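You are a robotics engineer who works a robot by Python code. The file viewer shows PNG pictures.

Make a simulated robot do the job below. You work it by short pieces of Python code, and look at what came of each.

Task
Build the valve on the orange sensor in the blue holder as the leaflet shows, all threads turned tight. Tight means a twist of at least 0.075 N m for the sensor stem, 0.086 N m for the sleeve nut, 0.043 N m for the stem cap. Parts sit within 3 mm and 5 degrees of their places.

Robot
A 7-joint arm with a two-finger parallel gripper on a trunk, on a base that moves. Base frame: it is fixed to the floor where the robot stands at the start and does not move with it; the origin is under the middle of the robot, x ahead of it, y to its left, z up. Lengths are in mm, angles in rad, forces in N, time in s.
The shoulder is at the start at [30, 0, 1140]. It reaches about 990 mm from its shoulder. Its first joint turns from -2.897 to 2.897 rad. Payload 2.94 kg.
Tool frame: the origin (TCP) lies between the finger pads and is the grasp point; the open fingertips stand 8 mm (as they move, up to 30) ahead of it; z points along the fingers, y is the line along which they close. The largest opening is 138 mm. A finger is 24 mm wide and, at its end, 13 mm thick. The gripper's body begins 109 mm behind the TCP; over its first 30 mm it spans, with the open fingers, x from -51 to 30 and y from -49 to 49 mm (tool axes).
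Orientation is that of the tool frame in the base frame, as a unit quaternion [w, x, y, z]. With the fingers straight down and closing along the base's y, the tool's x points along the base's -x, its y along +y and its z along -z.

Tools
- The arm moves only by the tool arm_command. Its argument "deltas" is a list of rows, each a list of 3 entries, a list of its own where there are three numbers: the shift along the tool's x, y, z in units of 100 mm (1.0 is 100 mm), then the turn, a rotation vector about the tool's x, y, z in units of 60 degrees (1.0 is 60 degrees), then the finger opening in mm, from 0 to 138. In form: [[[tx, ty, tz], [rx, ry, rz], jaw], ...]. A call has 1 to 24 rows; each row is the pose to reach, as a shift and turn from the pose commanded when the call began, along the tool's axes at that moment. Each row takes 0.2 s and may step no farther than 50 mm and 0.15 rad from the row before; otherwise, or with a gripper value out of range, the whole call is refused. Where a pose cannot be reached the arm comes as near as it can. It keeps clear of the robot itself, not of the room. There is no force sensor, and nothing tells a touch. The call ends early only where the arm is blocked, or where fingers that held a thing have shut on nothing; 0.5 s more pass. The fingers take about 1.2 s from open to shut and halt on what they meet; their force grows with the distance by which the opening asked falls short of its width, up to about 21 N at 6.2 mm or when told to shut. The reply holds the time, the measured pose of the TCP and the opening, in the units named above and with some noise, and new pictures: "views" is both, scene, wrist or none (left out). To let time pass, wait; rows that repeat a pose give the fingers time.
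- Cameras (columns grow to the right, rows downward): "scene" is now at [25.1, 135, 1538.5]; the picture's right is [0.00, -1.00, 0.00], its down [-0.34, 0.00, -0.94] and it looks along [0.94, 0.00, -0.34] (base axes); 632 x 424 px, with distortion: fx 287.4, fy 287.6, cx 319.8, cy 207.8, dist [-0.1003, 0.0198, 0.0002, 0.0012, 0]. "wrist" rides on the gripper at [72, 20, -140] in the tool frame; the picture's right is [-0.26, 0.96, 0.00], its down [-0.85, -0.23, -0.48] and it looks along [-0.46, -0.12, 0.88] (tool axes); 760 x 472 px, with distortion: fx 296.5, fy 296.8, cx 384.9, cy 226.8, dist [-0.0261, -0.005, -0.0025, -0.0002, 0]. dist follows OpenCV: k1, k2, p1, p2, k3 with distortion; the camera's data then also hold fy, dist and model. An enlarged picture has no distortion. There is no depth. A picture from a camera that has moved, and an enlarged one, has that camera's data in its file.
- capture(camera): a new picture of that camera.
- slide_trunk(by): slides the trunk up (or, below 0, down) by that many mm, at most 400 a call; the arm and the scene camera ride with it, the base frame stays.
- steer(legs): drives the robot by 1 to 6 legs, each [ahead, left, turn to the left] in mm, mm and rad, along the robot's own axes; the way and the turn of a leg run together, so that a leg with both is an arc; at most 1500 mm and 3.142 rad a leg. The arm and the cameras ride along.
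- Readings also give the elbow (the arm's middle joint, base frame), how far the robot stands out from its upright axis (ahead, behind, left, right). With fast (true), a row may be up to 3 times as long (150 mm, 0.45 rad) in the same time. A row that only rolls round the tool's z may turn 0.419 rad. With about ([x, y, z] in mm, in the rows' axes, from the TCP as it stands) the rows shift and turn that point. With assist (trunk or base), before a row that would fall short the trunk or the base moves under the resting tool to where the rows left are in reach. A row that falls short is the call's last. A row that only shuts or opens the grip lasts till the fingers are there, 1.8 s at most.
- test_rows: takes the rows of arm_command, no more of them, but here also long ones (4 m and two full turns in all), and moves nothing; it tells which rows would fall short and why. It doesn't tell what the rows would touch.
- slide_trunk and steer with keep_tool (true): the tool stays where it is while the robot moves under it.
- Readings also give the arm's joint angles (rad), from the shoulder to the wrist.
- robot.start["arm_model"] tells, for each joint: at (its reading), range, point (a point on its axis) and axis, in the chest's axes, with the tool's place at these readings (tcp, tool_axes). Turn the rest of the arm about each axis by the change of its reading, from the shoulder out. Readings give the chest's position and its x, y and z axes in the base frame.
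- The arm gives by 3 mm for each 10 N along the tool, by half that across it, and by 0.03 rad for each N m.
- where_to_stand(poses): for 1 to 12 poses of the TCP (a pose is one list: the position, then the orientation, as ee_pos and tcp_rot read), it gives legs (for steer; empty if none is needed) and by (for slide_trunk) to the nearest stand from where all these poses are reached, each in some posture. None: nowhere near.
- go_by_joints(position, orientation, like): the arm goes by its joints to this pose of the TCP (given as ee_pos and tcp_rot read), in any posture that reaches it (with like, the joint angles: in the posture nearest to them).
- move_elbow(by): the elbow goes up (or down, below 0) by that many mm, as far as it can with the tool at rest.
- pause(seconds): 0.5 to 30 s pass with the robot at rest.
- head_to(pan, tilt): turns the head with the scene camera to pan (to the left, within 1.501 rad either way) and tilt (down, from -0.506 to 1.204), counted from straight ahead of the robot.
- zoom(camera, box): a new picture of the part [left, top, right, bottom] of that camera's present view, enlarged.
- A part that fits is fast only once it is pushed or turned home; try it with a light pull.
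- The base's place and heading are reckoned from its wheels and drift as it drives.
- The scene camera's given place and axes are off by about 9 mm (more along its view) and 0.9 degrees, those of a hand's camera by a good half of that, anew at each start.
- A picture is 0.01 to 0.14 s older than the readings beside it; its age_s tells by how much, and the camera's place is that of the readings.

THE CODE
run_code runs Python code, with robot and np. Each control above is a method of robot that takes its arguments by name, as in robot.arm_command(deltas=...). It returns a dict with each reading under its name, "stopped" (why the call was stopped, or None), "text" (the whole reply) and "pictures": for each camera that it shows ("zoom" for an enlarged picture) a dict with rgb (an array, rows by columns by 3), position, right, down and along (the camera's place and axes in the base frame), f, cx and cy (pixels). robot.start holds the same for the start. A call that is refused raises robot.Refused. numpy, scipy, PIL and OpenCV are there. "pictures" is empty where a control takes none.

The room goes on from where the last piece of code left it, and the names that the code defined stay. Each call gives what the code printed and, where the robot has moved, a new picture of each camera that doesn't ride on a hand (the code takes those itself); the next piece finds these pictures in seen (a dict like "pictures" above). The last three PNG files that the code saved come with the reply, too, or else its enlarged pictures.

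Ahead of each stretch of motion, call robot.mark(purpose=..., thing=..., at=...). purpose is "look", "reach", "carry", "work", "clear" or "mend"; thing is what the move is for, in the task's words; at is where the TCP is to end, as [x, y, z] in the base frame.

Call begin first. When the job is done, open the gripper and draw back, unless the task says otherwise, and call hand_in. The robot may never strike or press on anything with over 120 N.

Request:
begin()

```text
The code runs in /workdir/runs/start0.
time_s: 0.0
ee_pos: [309.2, -165.1, 1165.9]
tcp_rot: [0.0, 0.0, 1.0, 0.0]
opening: 137.9
joint angles: [0.0, -0.176, -0.466, 2.005, -0.082, 1.293, -0.438]
elbow: [-3.8, -16.3, 1500.3]
trunk travel left (down, up): [-360.0, 93.0]
robot x, y, heading: [4.0, 1.1, 0.005]
stands out: [360.0, 283.0, 283.0, 283.0]
chest position: [-0.8, -0.2, 1140.6]
chest axes: [[1.0, 0.0, 0.0], [0.0, 1.0, 0.0], [0.0, 0.0, 1.0]]
head pan, tilt: [0.0, 0.351]
at 0 s; pictures: scene
```

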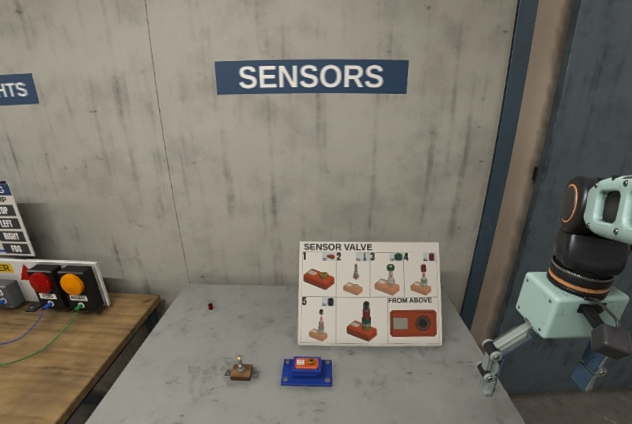

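```python
print(robot.start.keys())
print(robot.start['arm_model'])
r=robot.zoom(camera='scene', box=[290,235,450,350])
r=robot.zoom(camera='scene', box=[190,290,360,410])
print(r['text'])
```

```text
dict_keys(['stopped', 'text', 'time_s', 'ee_pos', 'tcp_rot', 'opening', 'joint angles', 'elbow', 'trunk travel left (down, up)', 'robot x, y, heading', 'stands out', 'chest position', 'chest axes', 'head pan, tilt', 'pictures', 'arm_model'])
{'at': [-0.00017, -0.17541, -0.4667, 2.00538, -0.08168, 1.29416, -0.4379], 'range': [[-2.86234, 2.86234], [-1.46608, 2.05949], [-2.56563, 2.56563], [0.03491, 2.56563], [-2.86234, 2.86234], [-2.00713, 2.00713], [-3.00197, 3.00197]], 'point': [[30.0, 0.0, -140.0], [30.0, 0.0, 0.0], [11.2, 0.0, 106.3], [-2.7, -15.4, 359.8], [102.1, -67.6, 362.0], [309.4, -164.7, 297.0], [309.4, -164.7, 227.0]], 'axis': [[0.0, 0.0, -1.0], [-0.0001, 1.0, 0.0], [-0.1745, 0.0, 0.9847], [0.443, 0.8931, 0.0785], [0.8711, -0.408, -0.2732], [0.4242, 0.9056, 0.0001], [0.0, 0.0001, -1.0]], 'slides': [False, False, False, False, False, False, False], 'tcp': [309.4, -164.7, 25.0], 'tool_axes': [[-1.0, 0.0001, 0.0], [0.0001, 1.0, 0.0001], [0.0, 0.0001, -1.0]]}
3.14 times; it has an f, cx and cy of its own
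at 0 s; pictures: 002_zoom.png, 003_zoom.png
```

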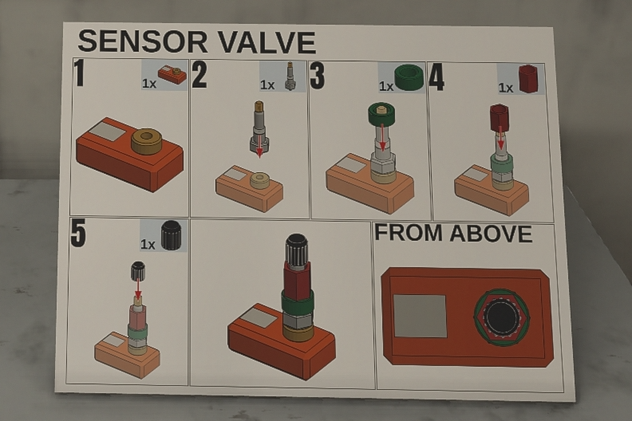

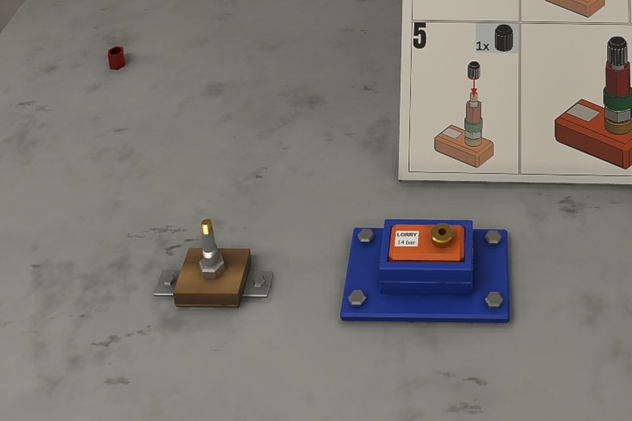

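```python
from PIL import Image
import cv2
P0=robot.capture(camera='scene')['pictures']['scene']
print({k:v for k,v in P0.items() if k!='rgb'})
def save(p,name,scale=1):
    im=Image.fromarray(p['rgb'] if isinstance(p,dict) else p)
    if scale!=1: im=im.resize((int(im.width*scale),int(im.height*scale)),Image.BICUBIC)
    im.save(name)
Z0=[]
for b in ([335,250,405,297],[370,250,440,297],[298,295,388,345]):
    Z0.append(robot.zoom(camera='scene', box=b)['pictures']['zoom'])
save(np.vstack([z['rgb'] for z in Z0]),'leaf.png')
Zs0=robot.zoom(camera='scene', box=[205,340,275,387])['pictures']['zoom']
Zh0=robot.zoom(camera='scene', box=[272,345,342,392])['pictures']['zoom']
Zn0=robot.zoom(camera='scene', box=[175,283,245,330])['pictures']['zoom']
save(np.vstack([z['rgb'] for z in (Zs0,Zh0,Zn0)]),'p0.png')
for z in (Zs0,Zh0,Zn0): print(z['rgb'].shape,{k:v for k,v in z.items() if k!='rgb'})
robot.mark(purpose='look',thing='the parts on the table',at=robot.start['ee_pos'])
r=robot.head_to(pan=0,tilt=0.9)
print(r['text'])
```

```text
{'position': array([  25.1,  135. , 1538.5]), 'right': array([ 0., -1.,  0.]), 'down': array([-0.3429,  0.    , -0.9394]), 'along': array([ 0.9394,  0.    , -0.3429]), 'f': 287.4, 'cx': 319.8, 'cy': 207.8, 'fy': 287.6, 'dist': array([-0.1003,  0.0198,  0.0002,  0.0012,  0.    ]), 'model': 'radial', 'age_s': 0.102}
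(421, 632, 3) {'position': array([  25.1,  135. , 1538.5]), 'right': array([ 0., -1.,  0.]), 'down': array([-0.3429,  0.    , -0.9394]), 'along': array([ 0.9394,  0.    , -0.3429]), 'f': 2236.4, 'cx': 968.2, 'cy': -1052.7, 'age_s': 0.102}
(421, 632, 3) {'position': array([  25.1,  135. , 1538.5]), 'right': array([ 0., -1.,  0.]), 'down': array([-0.3429,  0.    , -0.9394]), 'along': array([ 0.9394,  0.    , -0.3429]), 'f': 2321.6, 'cx': 425.6, 'cy': -1133.3, 'age_s': 0.102}
(421, 632, 3) {'position': array([  25.1,  135. , 1538.5]), 'right': array([ 0., -1.,  0.]), 'down': array([-0.3429,  0.    , -0.9394]), 'along': array([ 0.9394,  0.    , -0.3429]), 'f': 2347.3, 'cx': 1245.1, 'cy': -622.4, 'age_s': 0.102}
time_s: 1.1
ee_pos: [309.2, -165.1, 1165.9]
tcp_rot: [0.0, 0.0, 1.0, 0.0]
opening: 137.9
joint angles: [0.0, -0.176, -0.466, 2.005, -0.082, 1.293, -0.438]
elbow: [-3.8, -16.3, 1500.3]
trunk travel left (down, up): [-360.0, 93.0]
robot x, y, heading: [4.0, 1.1, 0.005]
stands out: [360.0, 283.0, 283.0, 283.0]
chest position: [-0.8, -0.2, 1140.6]
chest axes: [[1.0, 0.0, 0.0], [0.0, 1.0, 0.0], [0.0, 0.0, 1.0]]
head pan, tilt: [0.0, 0.435]
cut short: leg 1
at 1 s; pictures: scene, leaf.png, p0.png
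```

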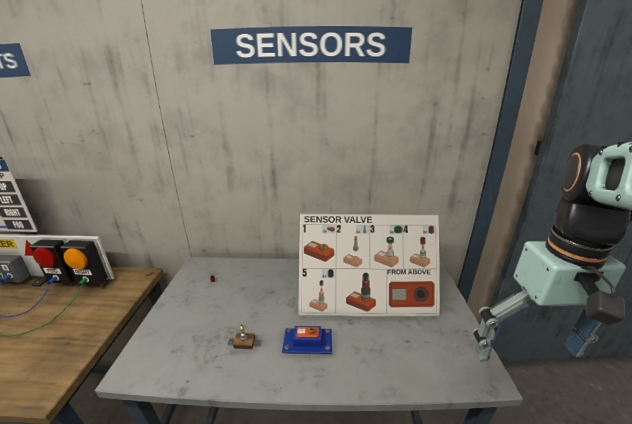

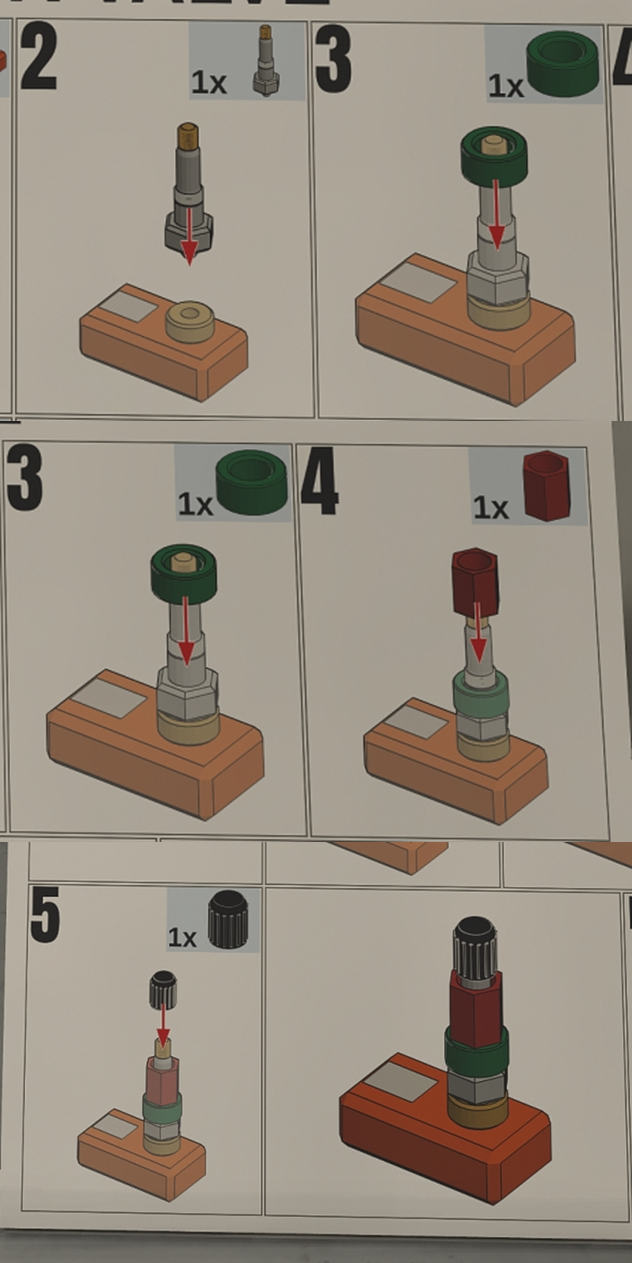

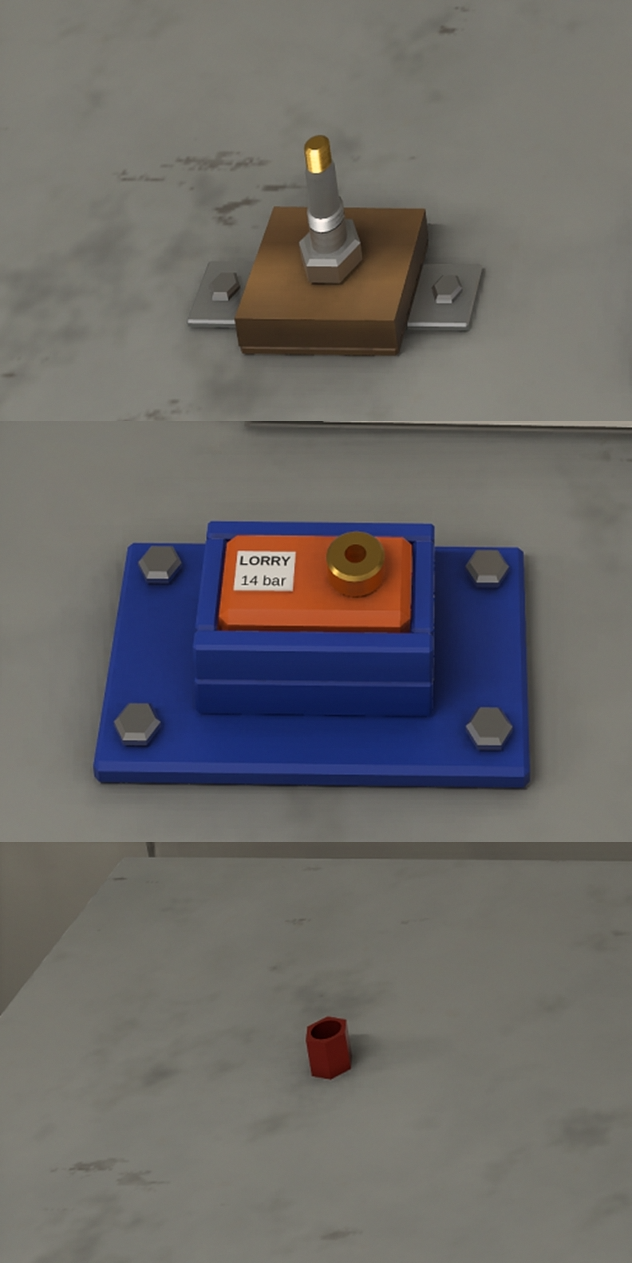

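```python
P1=robot.capture(camera='scene')['pictures']['scene']
print({k:v for k,v in P1.items() if k!='rgb'})
W0=robot.capture(camera='wrist')['pictures']['wrist']
print({k:v for k,v in W0.items() if k!='rgb'})
save(W0,'w0.png',1.5)
zs=[robot.zoom(camera='scene', box=b)['pictures']['zoom'] for b in ([90,245,330,410],[300,200,550,410],[0,220,200,424])]
for z in zs: print(z['rgb'].shape)
save(zs[0],'a.png',1.5);save(zs[1],'b.png',1.5)
```

```text
{'position': array([  23.8,  135. , 1529.7]), 'right': array([ 0., -1.,  0.]), 'down': array([-0.4209,  0.    , -0.9071]), 'along': array([ 0.9071,  0.    , -0.4209]), 'f': 287.4, 'cx': 319.8, 'cy': 207.8, 'fy': 287.6, 'dist': array([-0.1003,  0.0198,  0.0002,  0.0012,  0.    ]), 'model': 'radial', 'age_s': 0.096}
{'position': array([ 237.5, -145.7, 1304. ]), 'right': array([ 0.264 ,  0.9645, -0.    ]), 'down': array([ 0.8476, -0.2321,  0.4772]), 'along': array([ 0.4603, -0.1261, -0.8788]), 'f': 296.5, 'cx': 384.9, 'cy': 226.8, 'fy': 296.8, 'dist': array([-0.0261, -0.005 , -0.0025, -0.0002,  0.    ]), 'model': 'radial', 'age_s': 0.115}
(421, 632, 3)
(421, 632, 3)
(421, 632, 3)
at 1 s; pictures: w0.png, a.png, b.png
```

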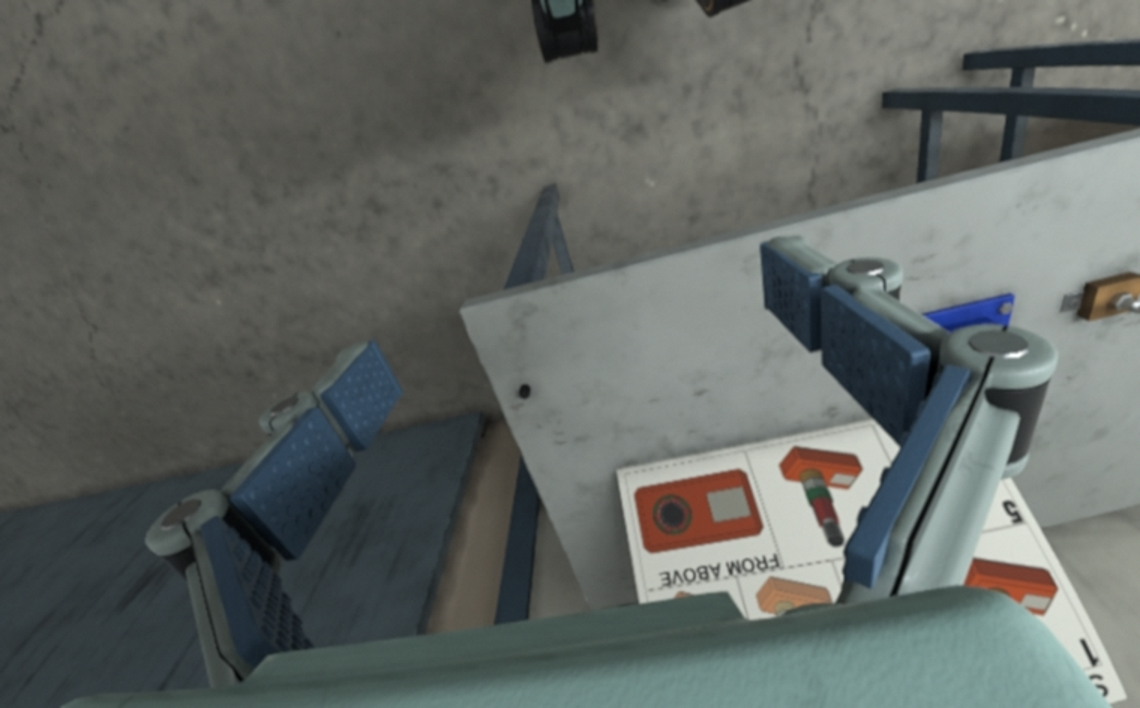

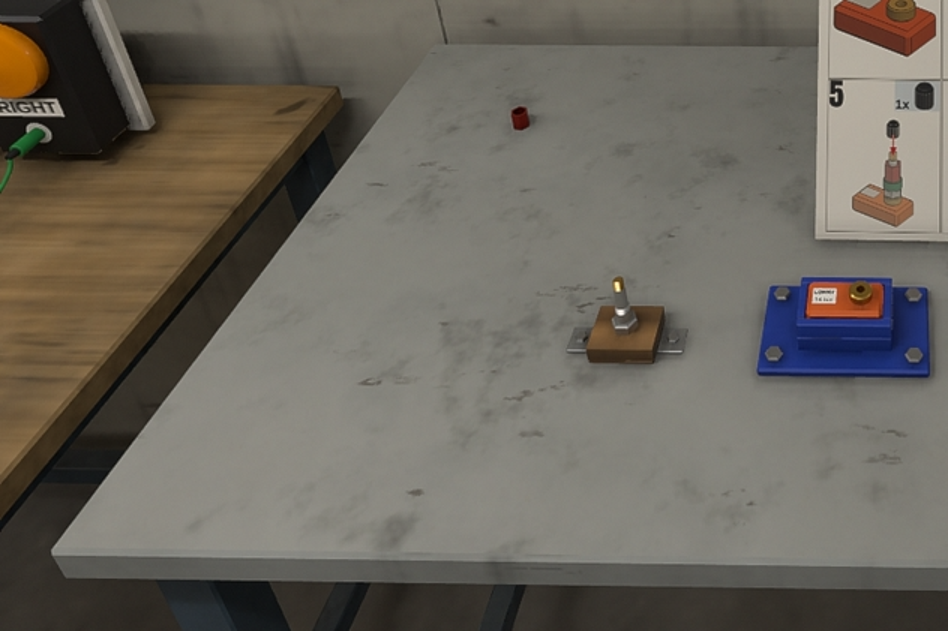

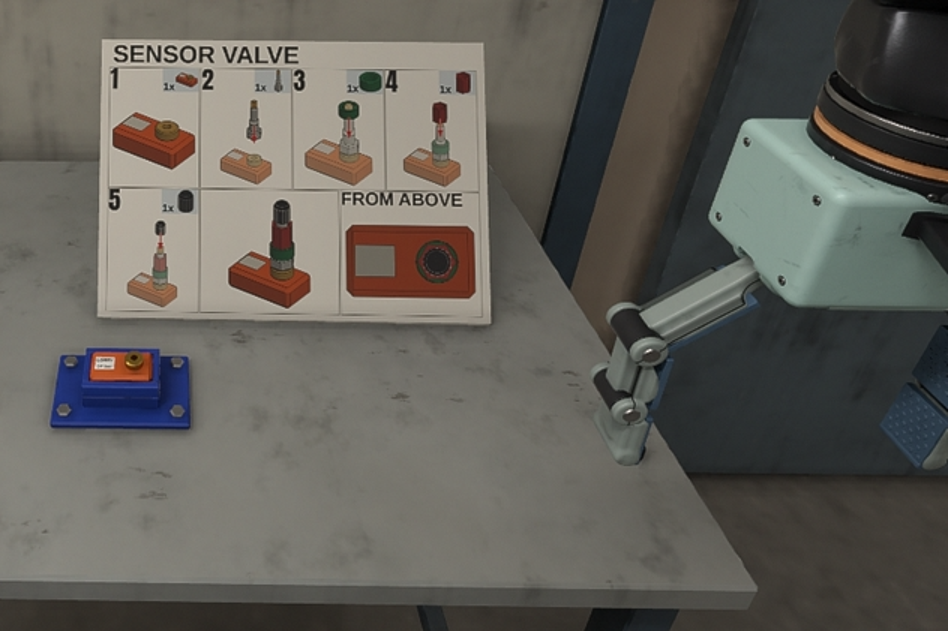

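```python
from scipy.spatial.transform import Rotation as Rot
np.set_printoptions(precision=3,suppress=True,linewidth=160)
def Kd(p):
    K=np.array([[p['f'],0,p['cx']],[0,p.get('fy',p['f']),p['cy']],[0,0,1.]])
    return K,np.array(p.get('dist',np.zeros(5)),float)
def camR(p): return np.array([p['right'],p['down'],p['along']]).T
def ray(p,u,v):
    K,d=Kd(p)
    x=cv2.undistortPointsIter(np.array([[[u,v]]],float),K,d,None,None,(3,50,1e-9))[0,0]
    w=camR(p)@np.array([x[0],x[1],1]); return np.array(p['position'],float),w/np.linalg.norm(w)
def proj(p,X):
    K,d=Kd(p); X=np.atleast_2d(X).astype(float)
    Xc=(X-p['position'])@camR(p)
    return cv2.projectPoints(Xc,np.zeros(3),np.zeros(3),K,d)[0][:,0]
def onz(p,u,v,z):
    o,w=ray(p,u,v); return o+w*(z-o[2])/w[2]
def tri(rays):
    A=np.zeros((3,3));b=np.zeros(3)
    for o,w in rays:
        M=np.eye(3)-np.outer(w,w);A+=M;b+=M@o
    X=np.linalg.solve(A,b)
    return X,[np.linalg.norm(np.cross(X-o,w)) for o,w in rays]
print(tri([ray(zs[1],756/1.5,590/1.5),ray(W0,461/1.5,311/1.5)]))
print(tri([ray(zs[1],492/1.5,323/1.5),ray(W0,616/1.5,469/1.5)]))
print(tri([ray(zs[1],97/1.5,316/1.5),ray(W0,873/1.5,421/1.5)]))
print(tri([ray(zs[1],102/1.5,40/1.5),ray(W0,1126/1.5,697/1.5)]))
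print(tri([ray(zs[1],51/1.5,425/1.5),ray(W0,1013/1.5,295/1.5)]))
z=robot.zoom(camera='wrist', box=[300,230,420,305])['pictures']['zoom']; Zc0=z
z=robot.zoom(camera='wrist', box=[340,300,500,410])['pictures']['zoom']
```

```text
(array([ 380.857, -310.479,  899.318]), [np.float64(6.600753534617953), np.float64(6.600753534618087)])
(array([ 606.551, -201.082,  928.7  ]), [np.float64(0.7068054817874866), np.float64(0.7068054817874746)])
(array([833.859, 216.466, 708.843]), [np.float64(2.0875068588509302), np.float64(2.0875068588508916)])
(array([ 779.089,  193.802, 1156.597]), [np.float64(1.772932876605822), np.float64(1.7729328766058932)])
(array([511.778, 229.917, 904.285]), [np.float64(1.5787582819131938), np.float64(1.5787582819132941)])
at 1 s; pictures: 018_zoom.png, 019_zoom.png
```

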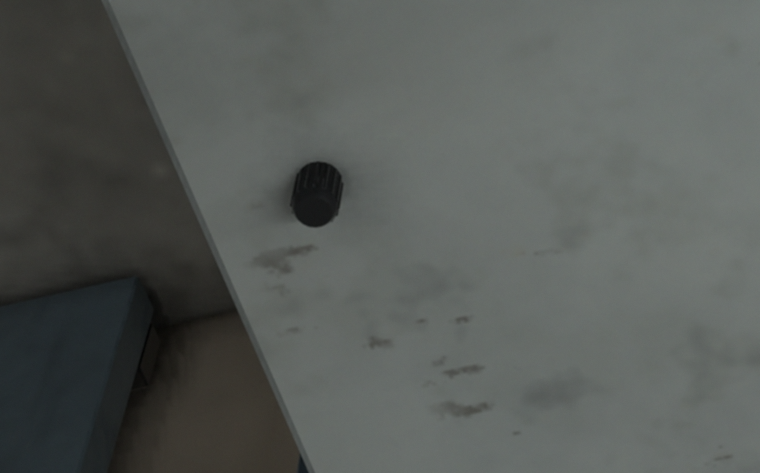

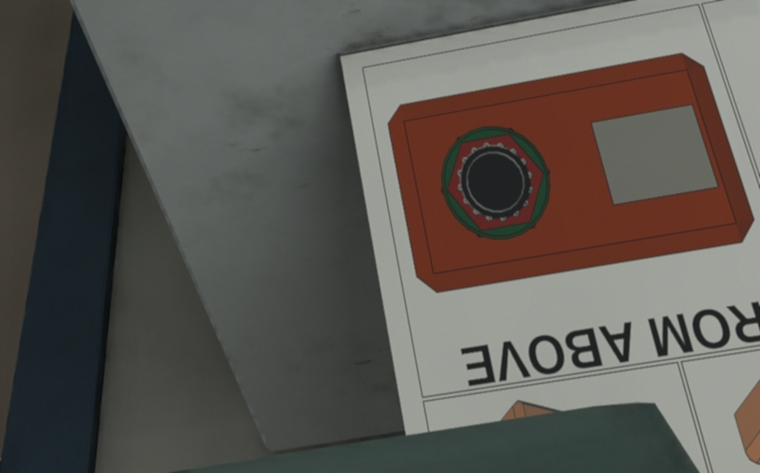

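```python
zt=908
for n,p,u,v in [('FL',zs[0],52/1.5,550/1.5),('BL',zs[0],432/1.5,45/1.5),('FR',zs[1],756/1.5,590/1.5),('BR',zs[1],490/1.5,165/1.5),('nut',Zn0,330,1068-842),('capW',Zc0,318,180),('leafBL',zs[1],97/1.5,316/1.5),('leafBR',zs[1],492/1.5,323/1.5),('leafBRW',W0,616/1.5,469/1.5),('FRW',W0,461/1.5,311/1.5),('plateFL',Zh0,95,780-421),('plateFR',Zh0,528,786-421),('blockFL',Zs0,241,353),('blockFR',Zs0,398,353)]:
    print(n,onz(p,u,v,zt))
print(onz(Zs0,330,268,zt+25),onz(Zh0,355,554-421,zt+50))
z=robot.zoom(camera='wrist', box=[560,130,760,360])['pictures']['zoom']
z=robot.zoom(camera='scene', box=[440,300,530,380])['pictures']['zoom']
z=robot.zoom(camera='scene', box=[0,220,200,424])['pictures']['zoom']
```

```text
FL [384.662 645.11  908.   ]
BL [915.59 640.52 908.  ]
FR [ 370.004 -307.184  908.   ]
BR [ 904.158 -318.311  908.   ]
nut [778.506 495.184 908.   ]
capW [ 486.651 -272.437  908.   ]
leafBL [635.106 196.643 908.   ]
leafBR [ 625.606 -212.347  908.   ]
leafBRW [ 627.953 -204.237  908.   ]
FRW [ 383.538 -303.908  908.   ]
plateFL [503.926 229.836 908.   ]
plateFR [502.112 105.701 908.   ]
blockFL [514.083 354.654 908.   ]
blockFR [514.083 307.231 908.   ]
[522.163 327.491 933.   ] [535.745 155.64  958.   ]
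at 1 s; pictures: 020_zoom.png, 021_zoom.png, 022_zoom.png
```

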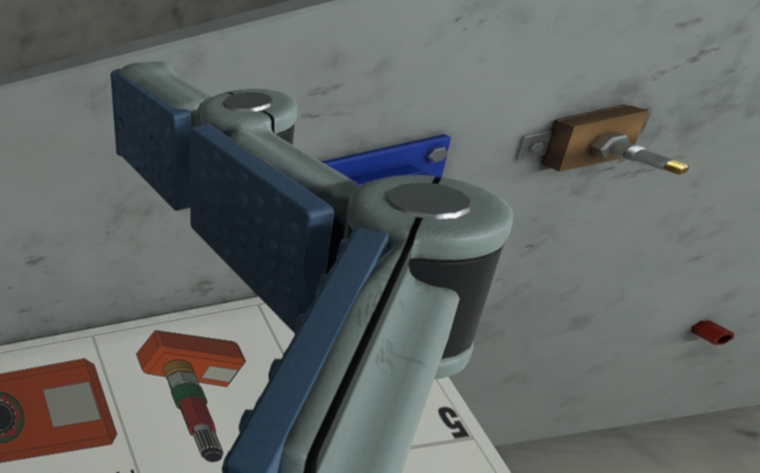

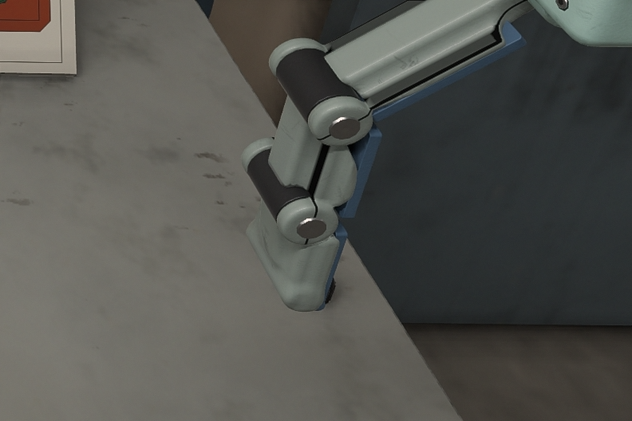

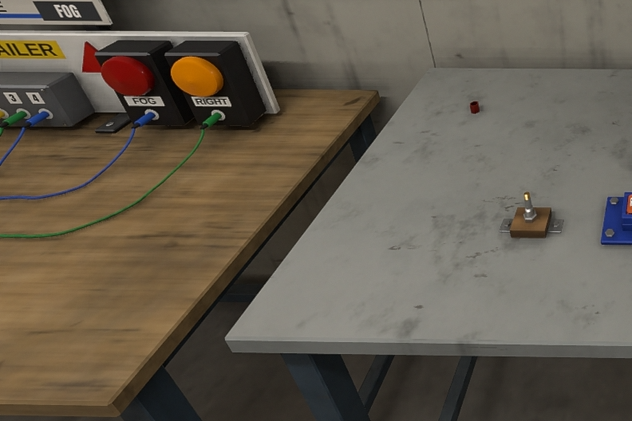

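```python
robot.mark(purpose='look',thing='the green ring',at=robot.start['ee_pos'])
r=robot.head_to(pan=0.8,tilt=0.6)
print(r['text'])
P2=r['pictures']['scene']; save(P2,'a.png',2)
```

```text
time_s: 2.6
ee_pos: [309.2, -165.1, 1165.9]
tcp_rot: [0.0, 0.0, 1.0, 0.0]
opening: 137.9
joint angles: [0.0, -0.176, -0.466, 2.005, -0.082, 1.293, -0.438]
elbow: [-3.8, -16.3, 1500.3]
trunk travel left (down, up): [-360.0, 93.0]
robot x, y, heading: [4.0, 1.1, 0.005]
stands out: [360.0, 283.0, 301.0, 283.0]
chest position: [-0.8, -0.2, 1140.6]
chest axes: [[1.0, 0.0, 0.0], [0.0, 1.0, 0.0], [0.0, 0.0, 1.0]]
head pan, tilt: [0.799, 0.6]
at 3 s; pictures: scene, a.png
```

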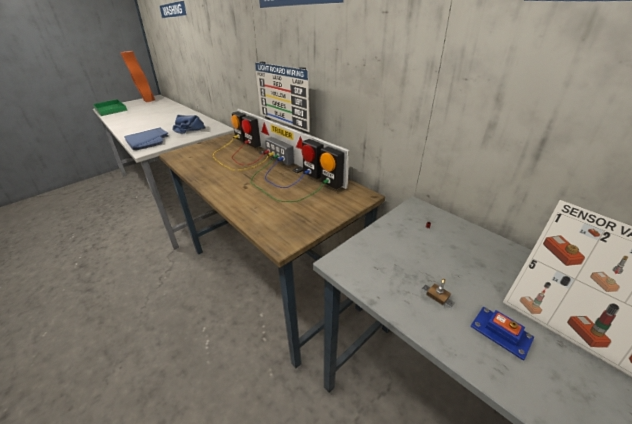

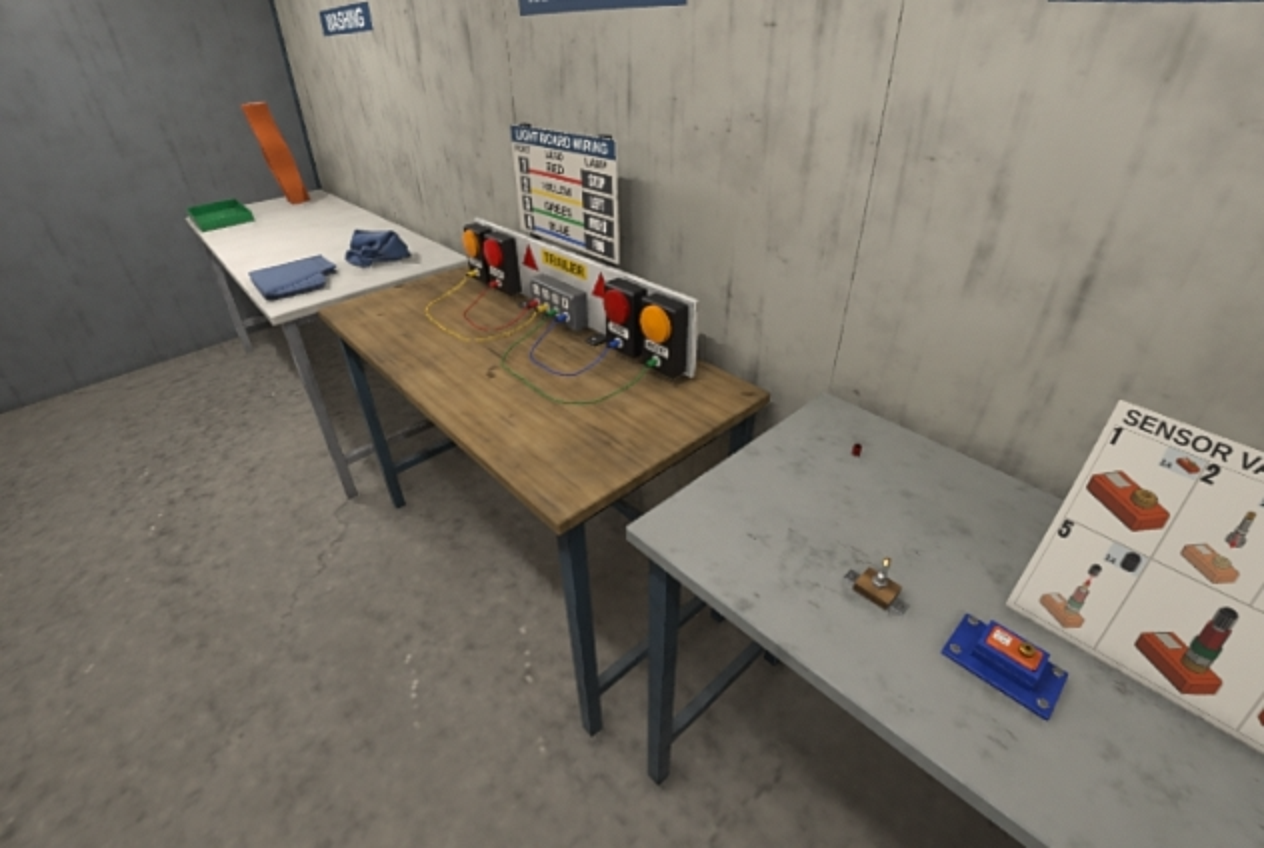

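```python
zz=[robot.zoom(camera='scene', box=b)['pictures']['zoom'] for b in ([85,80,235,180],[150,130,300,230],[240,160,400,270],[440,280,580,380])]
save(np.vstack([np.hstack([zz[0]['rgb'],zz[1]['rgb']]),np.hstack([zz[2]['rgb'],zz[3]['rgb']])]),'a.png')
print({k:v for k,v in P2.items() if k!='rgb'})
```

```text
{'position': array([ -11. ,  205.9, 1512.8]), 'right': array([ 0.717, -0.697,  0.   ]), 'down': array([-0.394, -0.405, -0.825]), 'along': array([ 0.575,  0.592, -0.565]), 'f': 287.4, 'cx': 319.8, 'cy': 207.8, 'fy': 287.6, 'dist': array([-0.1  ,  0.02 ,  0.   ,  0.001,  0.   ]), 'model': 'radial', 'age_s': 0.095}
at 3 s; pictures: a.png
```

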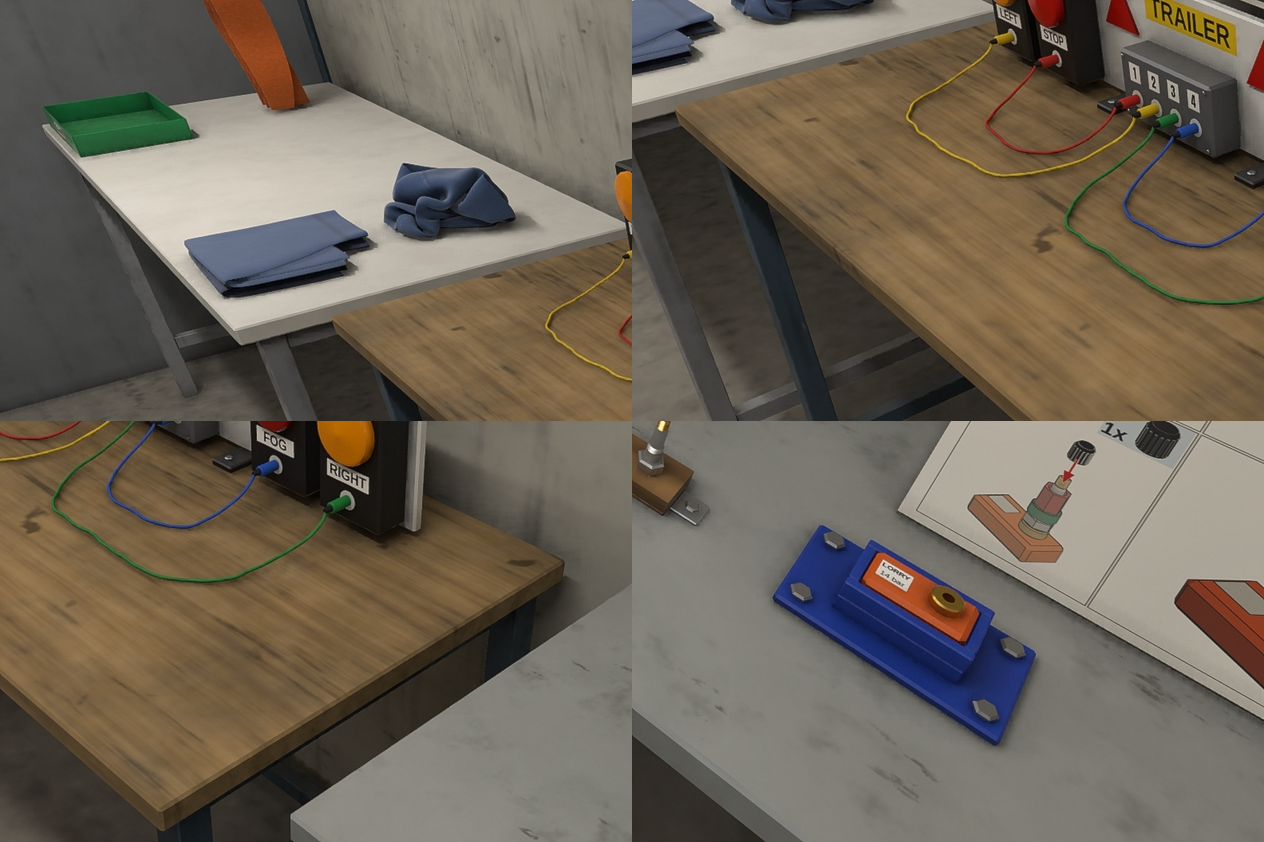

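```python
r=robot.head_to(pan=-0.9,tilt=0.42)
print(r['text'])
P3=r['pictures']['scene']; save(P3,'a.png',2)
```

```text
time_s: 5.4
ee_pos: [309.2, -165.1, 1165.9]
tcp_rot: [0.0, 0.0, 1.0, 0.0]
opening: 137.9
joint angles: [0.0, -0.176, -0.466, 2.005, -0.082, 1.293, -0.438]
elbow: [-3.8, -16.3, 1500.3]
trunk travel left (down, up): [-360.0, 93.0]
robot x, y, heading: [4.0, 1.1, 0.005]
stands out: [360.0, 283.0, 283.0, 283.0]
chest position: [-0.8, -0.2, 1140.6]
chest axes: [[1.0, 0.0, 0.0], [0.0, 1.0, 0.0], [0.0, 0.0, 1.0]]
head pan, tilt: [-0.901, 0.422]
at 5 s; pictures: scene, a.png
```

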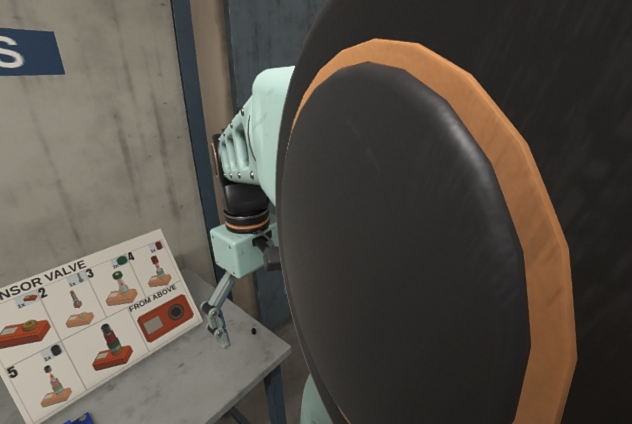

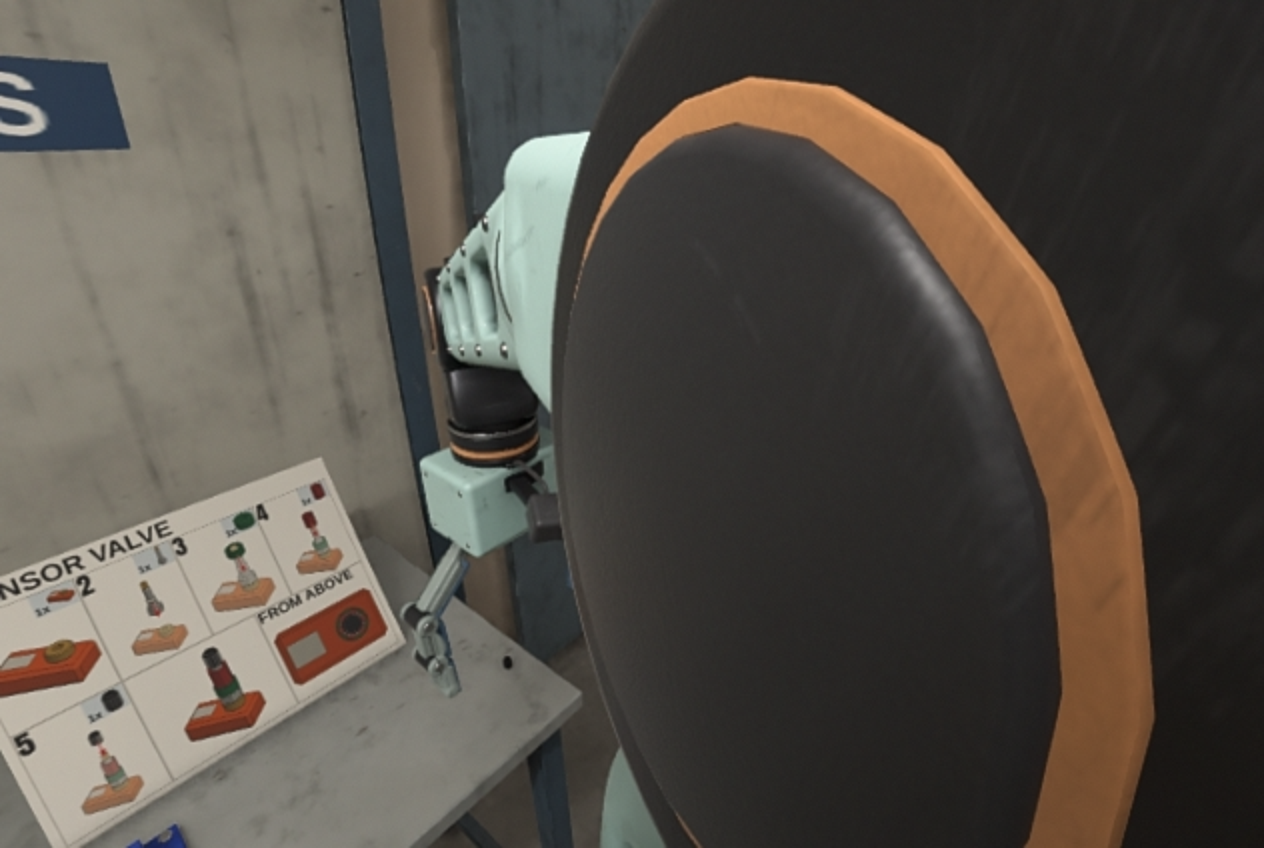

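```python
import pickle,time
Zc1=robot.zoom(camera='scene', box=[215,300,300,360])['pictures']['zoom']
R0=np.diag([-1.,1,-1])
def Rz(a): return Rot.from_rotvec([0,0,a]).as_matrix()
def Ryaw(a): return Rz(a)@R0
def q2R(q): return Rot.from_quat([q[1],q[2],q[3],q[0]]).as_matrix()
def R2q(R):
    q=Rot.from_matrix(R).as_quat(); return [q[3],q[0],q[1],q[2]]
S=dict(p=np.array([309.4,-164.7,1165.5]),R=R0.copy(),jaw=138.,yaw=0.,last=robot.start)
def mkrows(poses):
    rows=[];prev=np.zeros(3)
    for p,R,j in poses:
        t=S['R'].T@(np.array(p)-S['p'])/100
        rv=Rot.from_matrix(S['R'].T@R).as_rotvec()
        n=np.linalg.norm(rv)
        if n>1e-9:
            c=[rv,rv*(n-2*np.pi)/n,rv*(n+2*np.pi)/n]; rv=min(c,key=lambda x:np.linalg.norm(x-prev))
        prev=rv
        rows.append([[float(x) for x in t],[float(x) for x in rv/(np.pi/3)],float(j)])
    return rows
def report(r):
    Rm=q2R(r['tcp_rot']); e=Rot.from_matrix(Rm@S['R'].T).as_rotvec()
    print('t',r['time_s'],'pos',r['ee_pos'],'err',np.array(r['ee_pos'])-S['p'],'rot err',np.round(e,4),'open',r['opening'],'q',r['joint angles'],'stopped',r['stopped'])
def send(poses,views='none',**kw):
    rows=mkrows(poses)
    r=robot.arm_command(deltas=rows,views=views,**kw)
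    S['p']=np.array(poses[-1][0],float);S['R']=poses[-1][1].copy();S['jaw']=poses[-1][2];S['last']=r
    report(r)
    if r['stopped'] or 'short' in r['text']: print(r['text'])
    return r
from scipy.interpolate import PchipInterpolator
def path(wps,vmax=42,wmax=0.14,n=None,ramp=0.25):
    # wps: list of (x,y,z,yaw,jaw)
    W=np.array([list(S['p'])+[S['yaw'],S['jaw']]]+[list(w) for w in wps],float)
    d=np.maximum(np.maximum(np.linalg.norm(np.diff(W[:,:3],axis=0),axis=1)/vmax,abs(np.diff(W[:,3]))/wmax),1e-3)
    s=np.r_[0,np.cumsum(d)]; f=PchipInterpolator(s,W)
    ss=np.linspace(0,s[-1],400);Q=f(ss)
    dd=np.maximum(np.maximum(np.linalg.norm(np.diff(Q[:,:3],axis=0),axis=1)/vmax,abs(np.diff(Q[:,3]))/wmax),1e-7)
    L=np.r_[0,np.cumsum(dd)]
    N=n or max(2,int(np.ceil(L[-1]+1)))
    w=np.ones(N); 
    if N>2: w[0]=w[-1]=0.5
    c=np.cumsum(w)/w.sum()*L[-1]
    return f(np.interp(c,L,ss))
def toposes(Q): return [(q[:3],Ryaw(q[3]),q[4]) for q in Q]
def go(wps,**kw):
    Q=path(wps,**kw)
    for i in range(0,len(Q),24):
        r=send(toposes(Q[i:i+24])); S['yaw']=Q[i:i+24][-1][3]
        if r['stopped']: break
    return r
def test(wps,**kw):
    Q=path(wps,**kw); Q=Q[np.unique(np.linspace(0,len(Q)-1,min(24,len(Q))).astype(int))]
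    print(robot.test_rows(deltas=mkrows(toposes(Q)))['text'])
test([(480,110,1090,1.2,60),(522,327,1030,3.0,40),(522,327,960,3.0,40),(522,327,1010,3.0,40),(536,156,1010,3.0,40)])
```

```text
every row is in reach
at 5 s; pictures: scene, 031_zoom.png
```

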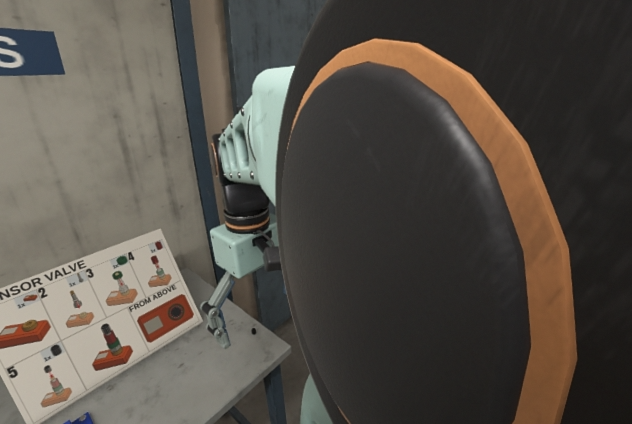

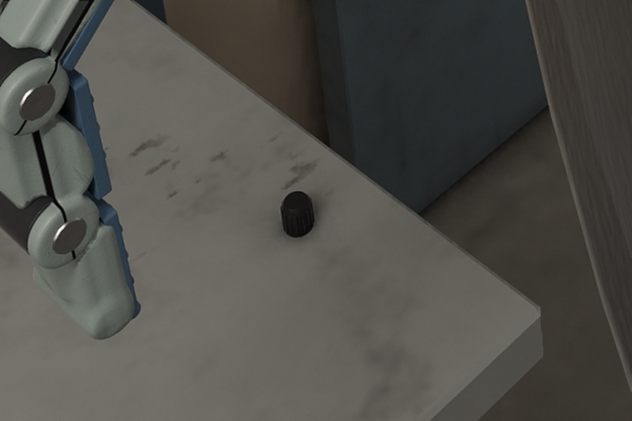

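```python
robot.mark(purpose='reach',thing='sensor stem',at=[522,327,965])
r=robot.head_to(pan=0.25,tilt=0.7); print(r['head pan, tilt'],r['stopped'])
r=go([(500,130,1060,1.1,60)])
V={}
def zoomat(cam,base,X,w):
    u,v=proj(base,X)[0]; H,Wd=base['rgb'].shape[:2]; h=w*H/Wd
    l=min(max(u-w/2,0),Wd-w);t=min(max(v-h/2,0),H-h)
    return robot.zoom(camera=cam,box=[int(l),int(t),int(l+w),int(t+h)])['pictures']['zoom']
def snap(name,targets={},cam='wrist'):
    c=robot.capture(camera=cam); b=c['pictures'][cam]
    d=dict(full=b,cmd=(S['p'].copy(),S['R'].copy()),meas=(np.array(S['last']['ee_pos']),q2R(S['last']['tcp_rot'])),opening=S['last']['opening'])
    for k,(X,w) in targets.items(): d[k]=zoomat(cam,b,X,w)
    V[name]=d; return d
d=snap('A',{'h':((540,168,935),200),'b':((536,156,955),110),'s':((522,327,950),130)})
save(d['full'],'a.png',1.5);save(d['h'],'b.png',1.5);save(d['s'],'c.png',1.5)
print({k:(v.tolist() if hasattr(v,'tolist') else v) for k,v in d['h'].items() if k!='rgb'}, r['tcp_rot'])
```

```text
[0.25, 0.702] None
t 10.5 pos [500.0, 131.0, 1060.2] err [0.  1.  0.2] rot err [-0.004  0.002 -0.002] open 60.1 q [-0.332, 0.372, -0.073, 1.682, 0.026, 1.091, -0.846] stopped None
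{'position': [449.8, 77.0, 1200.9], 'right': [-0.7418, 0.6707, -0.0017], 'down': [0.5907, 0.6545, 0.472], 'along': [0.3177, 0.349, -0.8816], 'f': 1117.9, 'cx': 402.3, 'cy': 286.0, 'age_s': 0.091} [-0.002, -0.522, 0.853, -0.001]
at 10 s; pictures: scene, a.png, b.png, c.png
```

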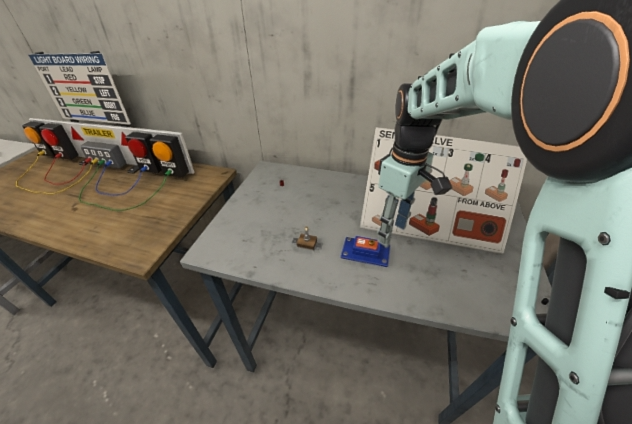

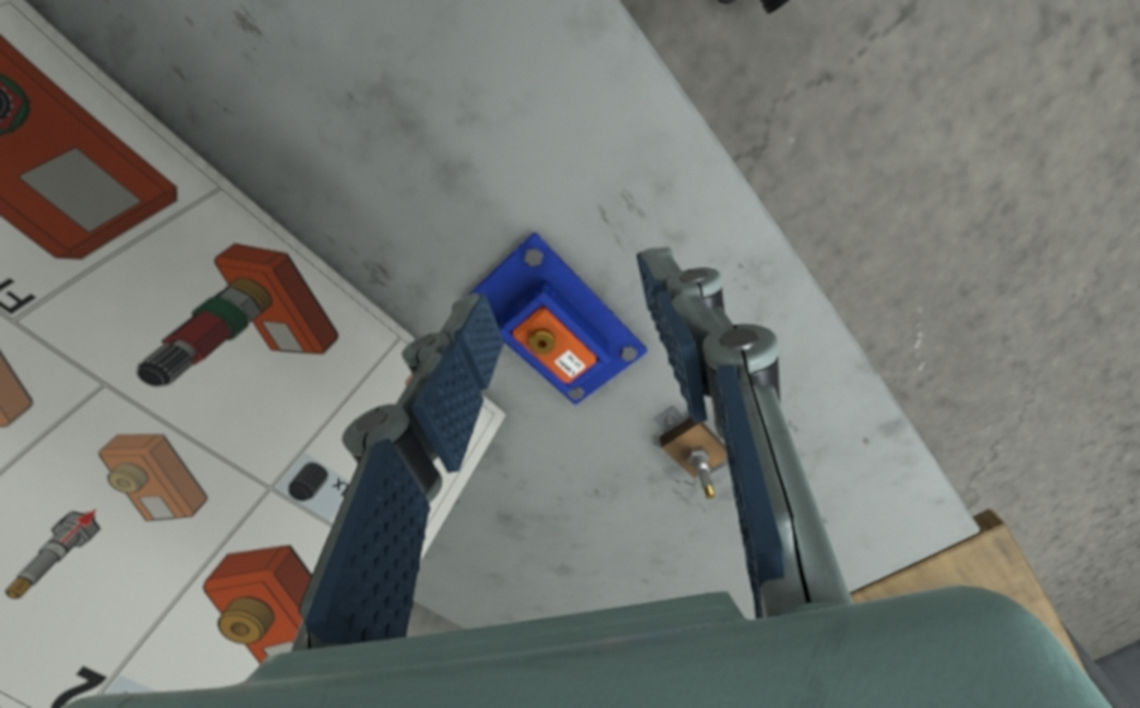

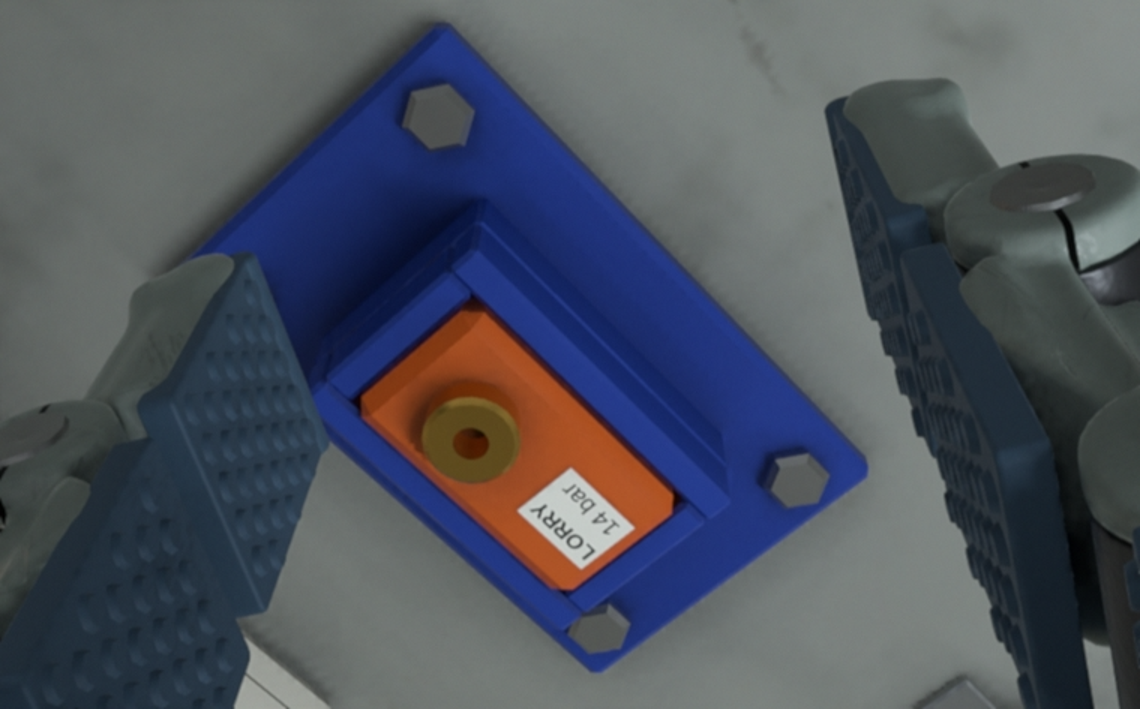

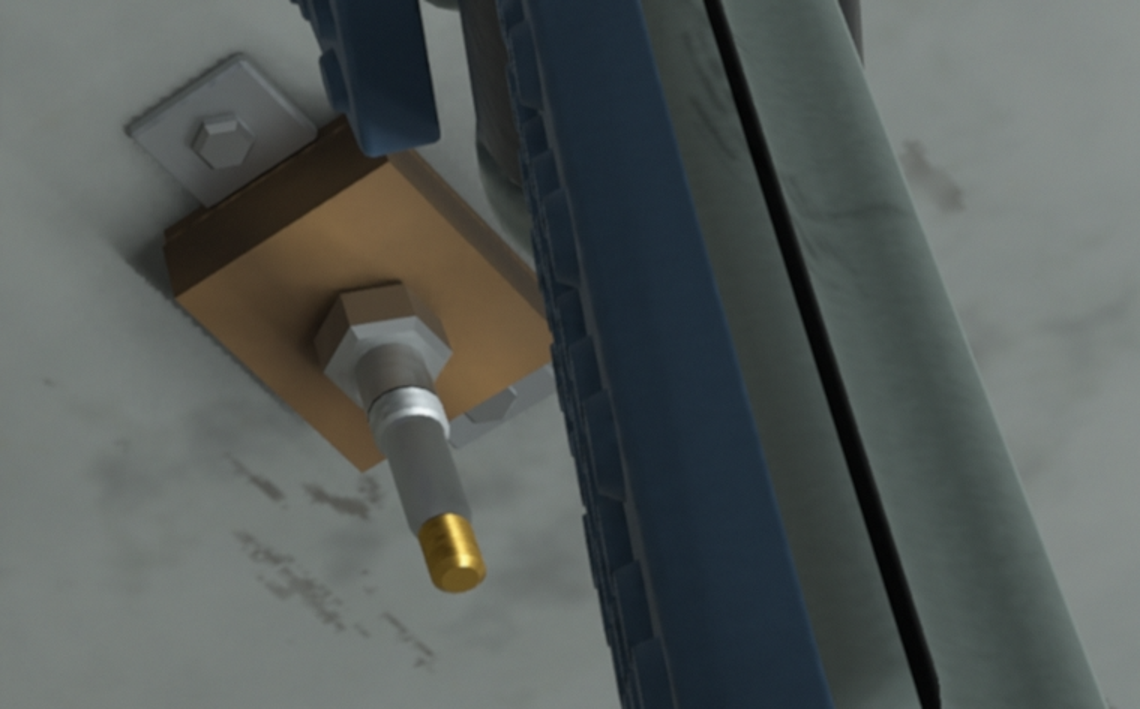

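```python
def tiles(d,boxes=None):
    boxes=boxes or [[x,y,x+254,y+158] for y in (0,130,250) for x in (0,253,506)]
    d['tiles']=[robot.zoom(camera='wrist',box=b)['pictures']['zoom'] for b in boxes]
tiles(V['A'])
r=go([(518,250,1050,2.0,50)])
d=snap('B',{'h':((540,168,935),220),'b':((536,156,955),120),'s':((522,327,950),130)}); tiles(d)
save(d['full'],'a.png',1.5);save(d['h'],'b.png',1.5);save(d['s'],'c.png',1.5)
```

```text
t 12.8 pos [516.9, 250.4, 1051.2] err [-1.1  0.4  1.2] rot err [0.003 0.001 0.001] open 51.4 q [-0.368, 0.541, 0.15, 1.447, -0.082, 1.159, -1.468] stopped None
at 13 s; pictures: scene, a.png, b.png, c.png
```

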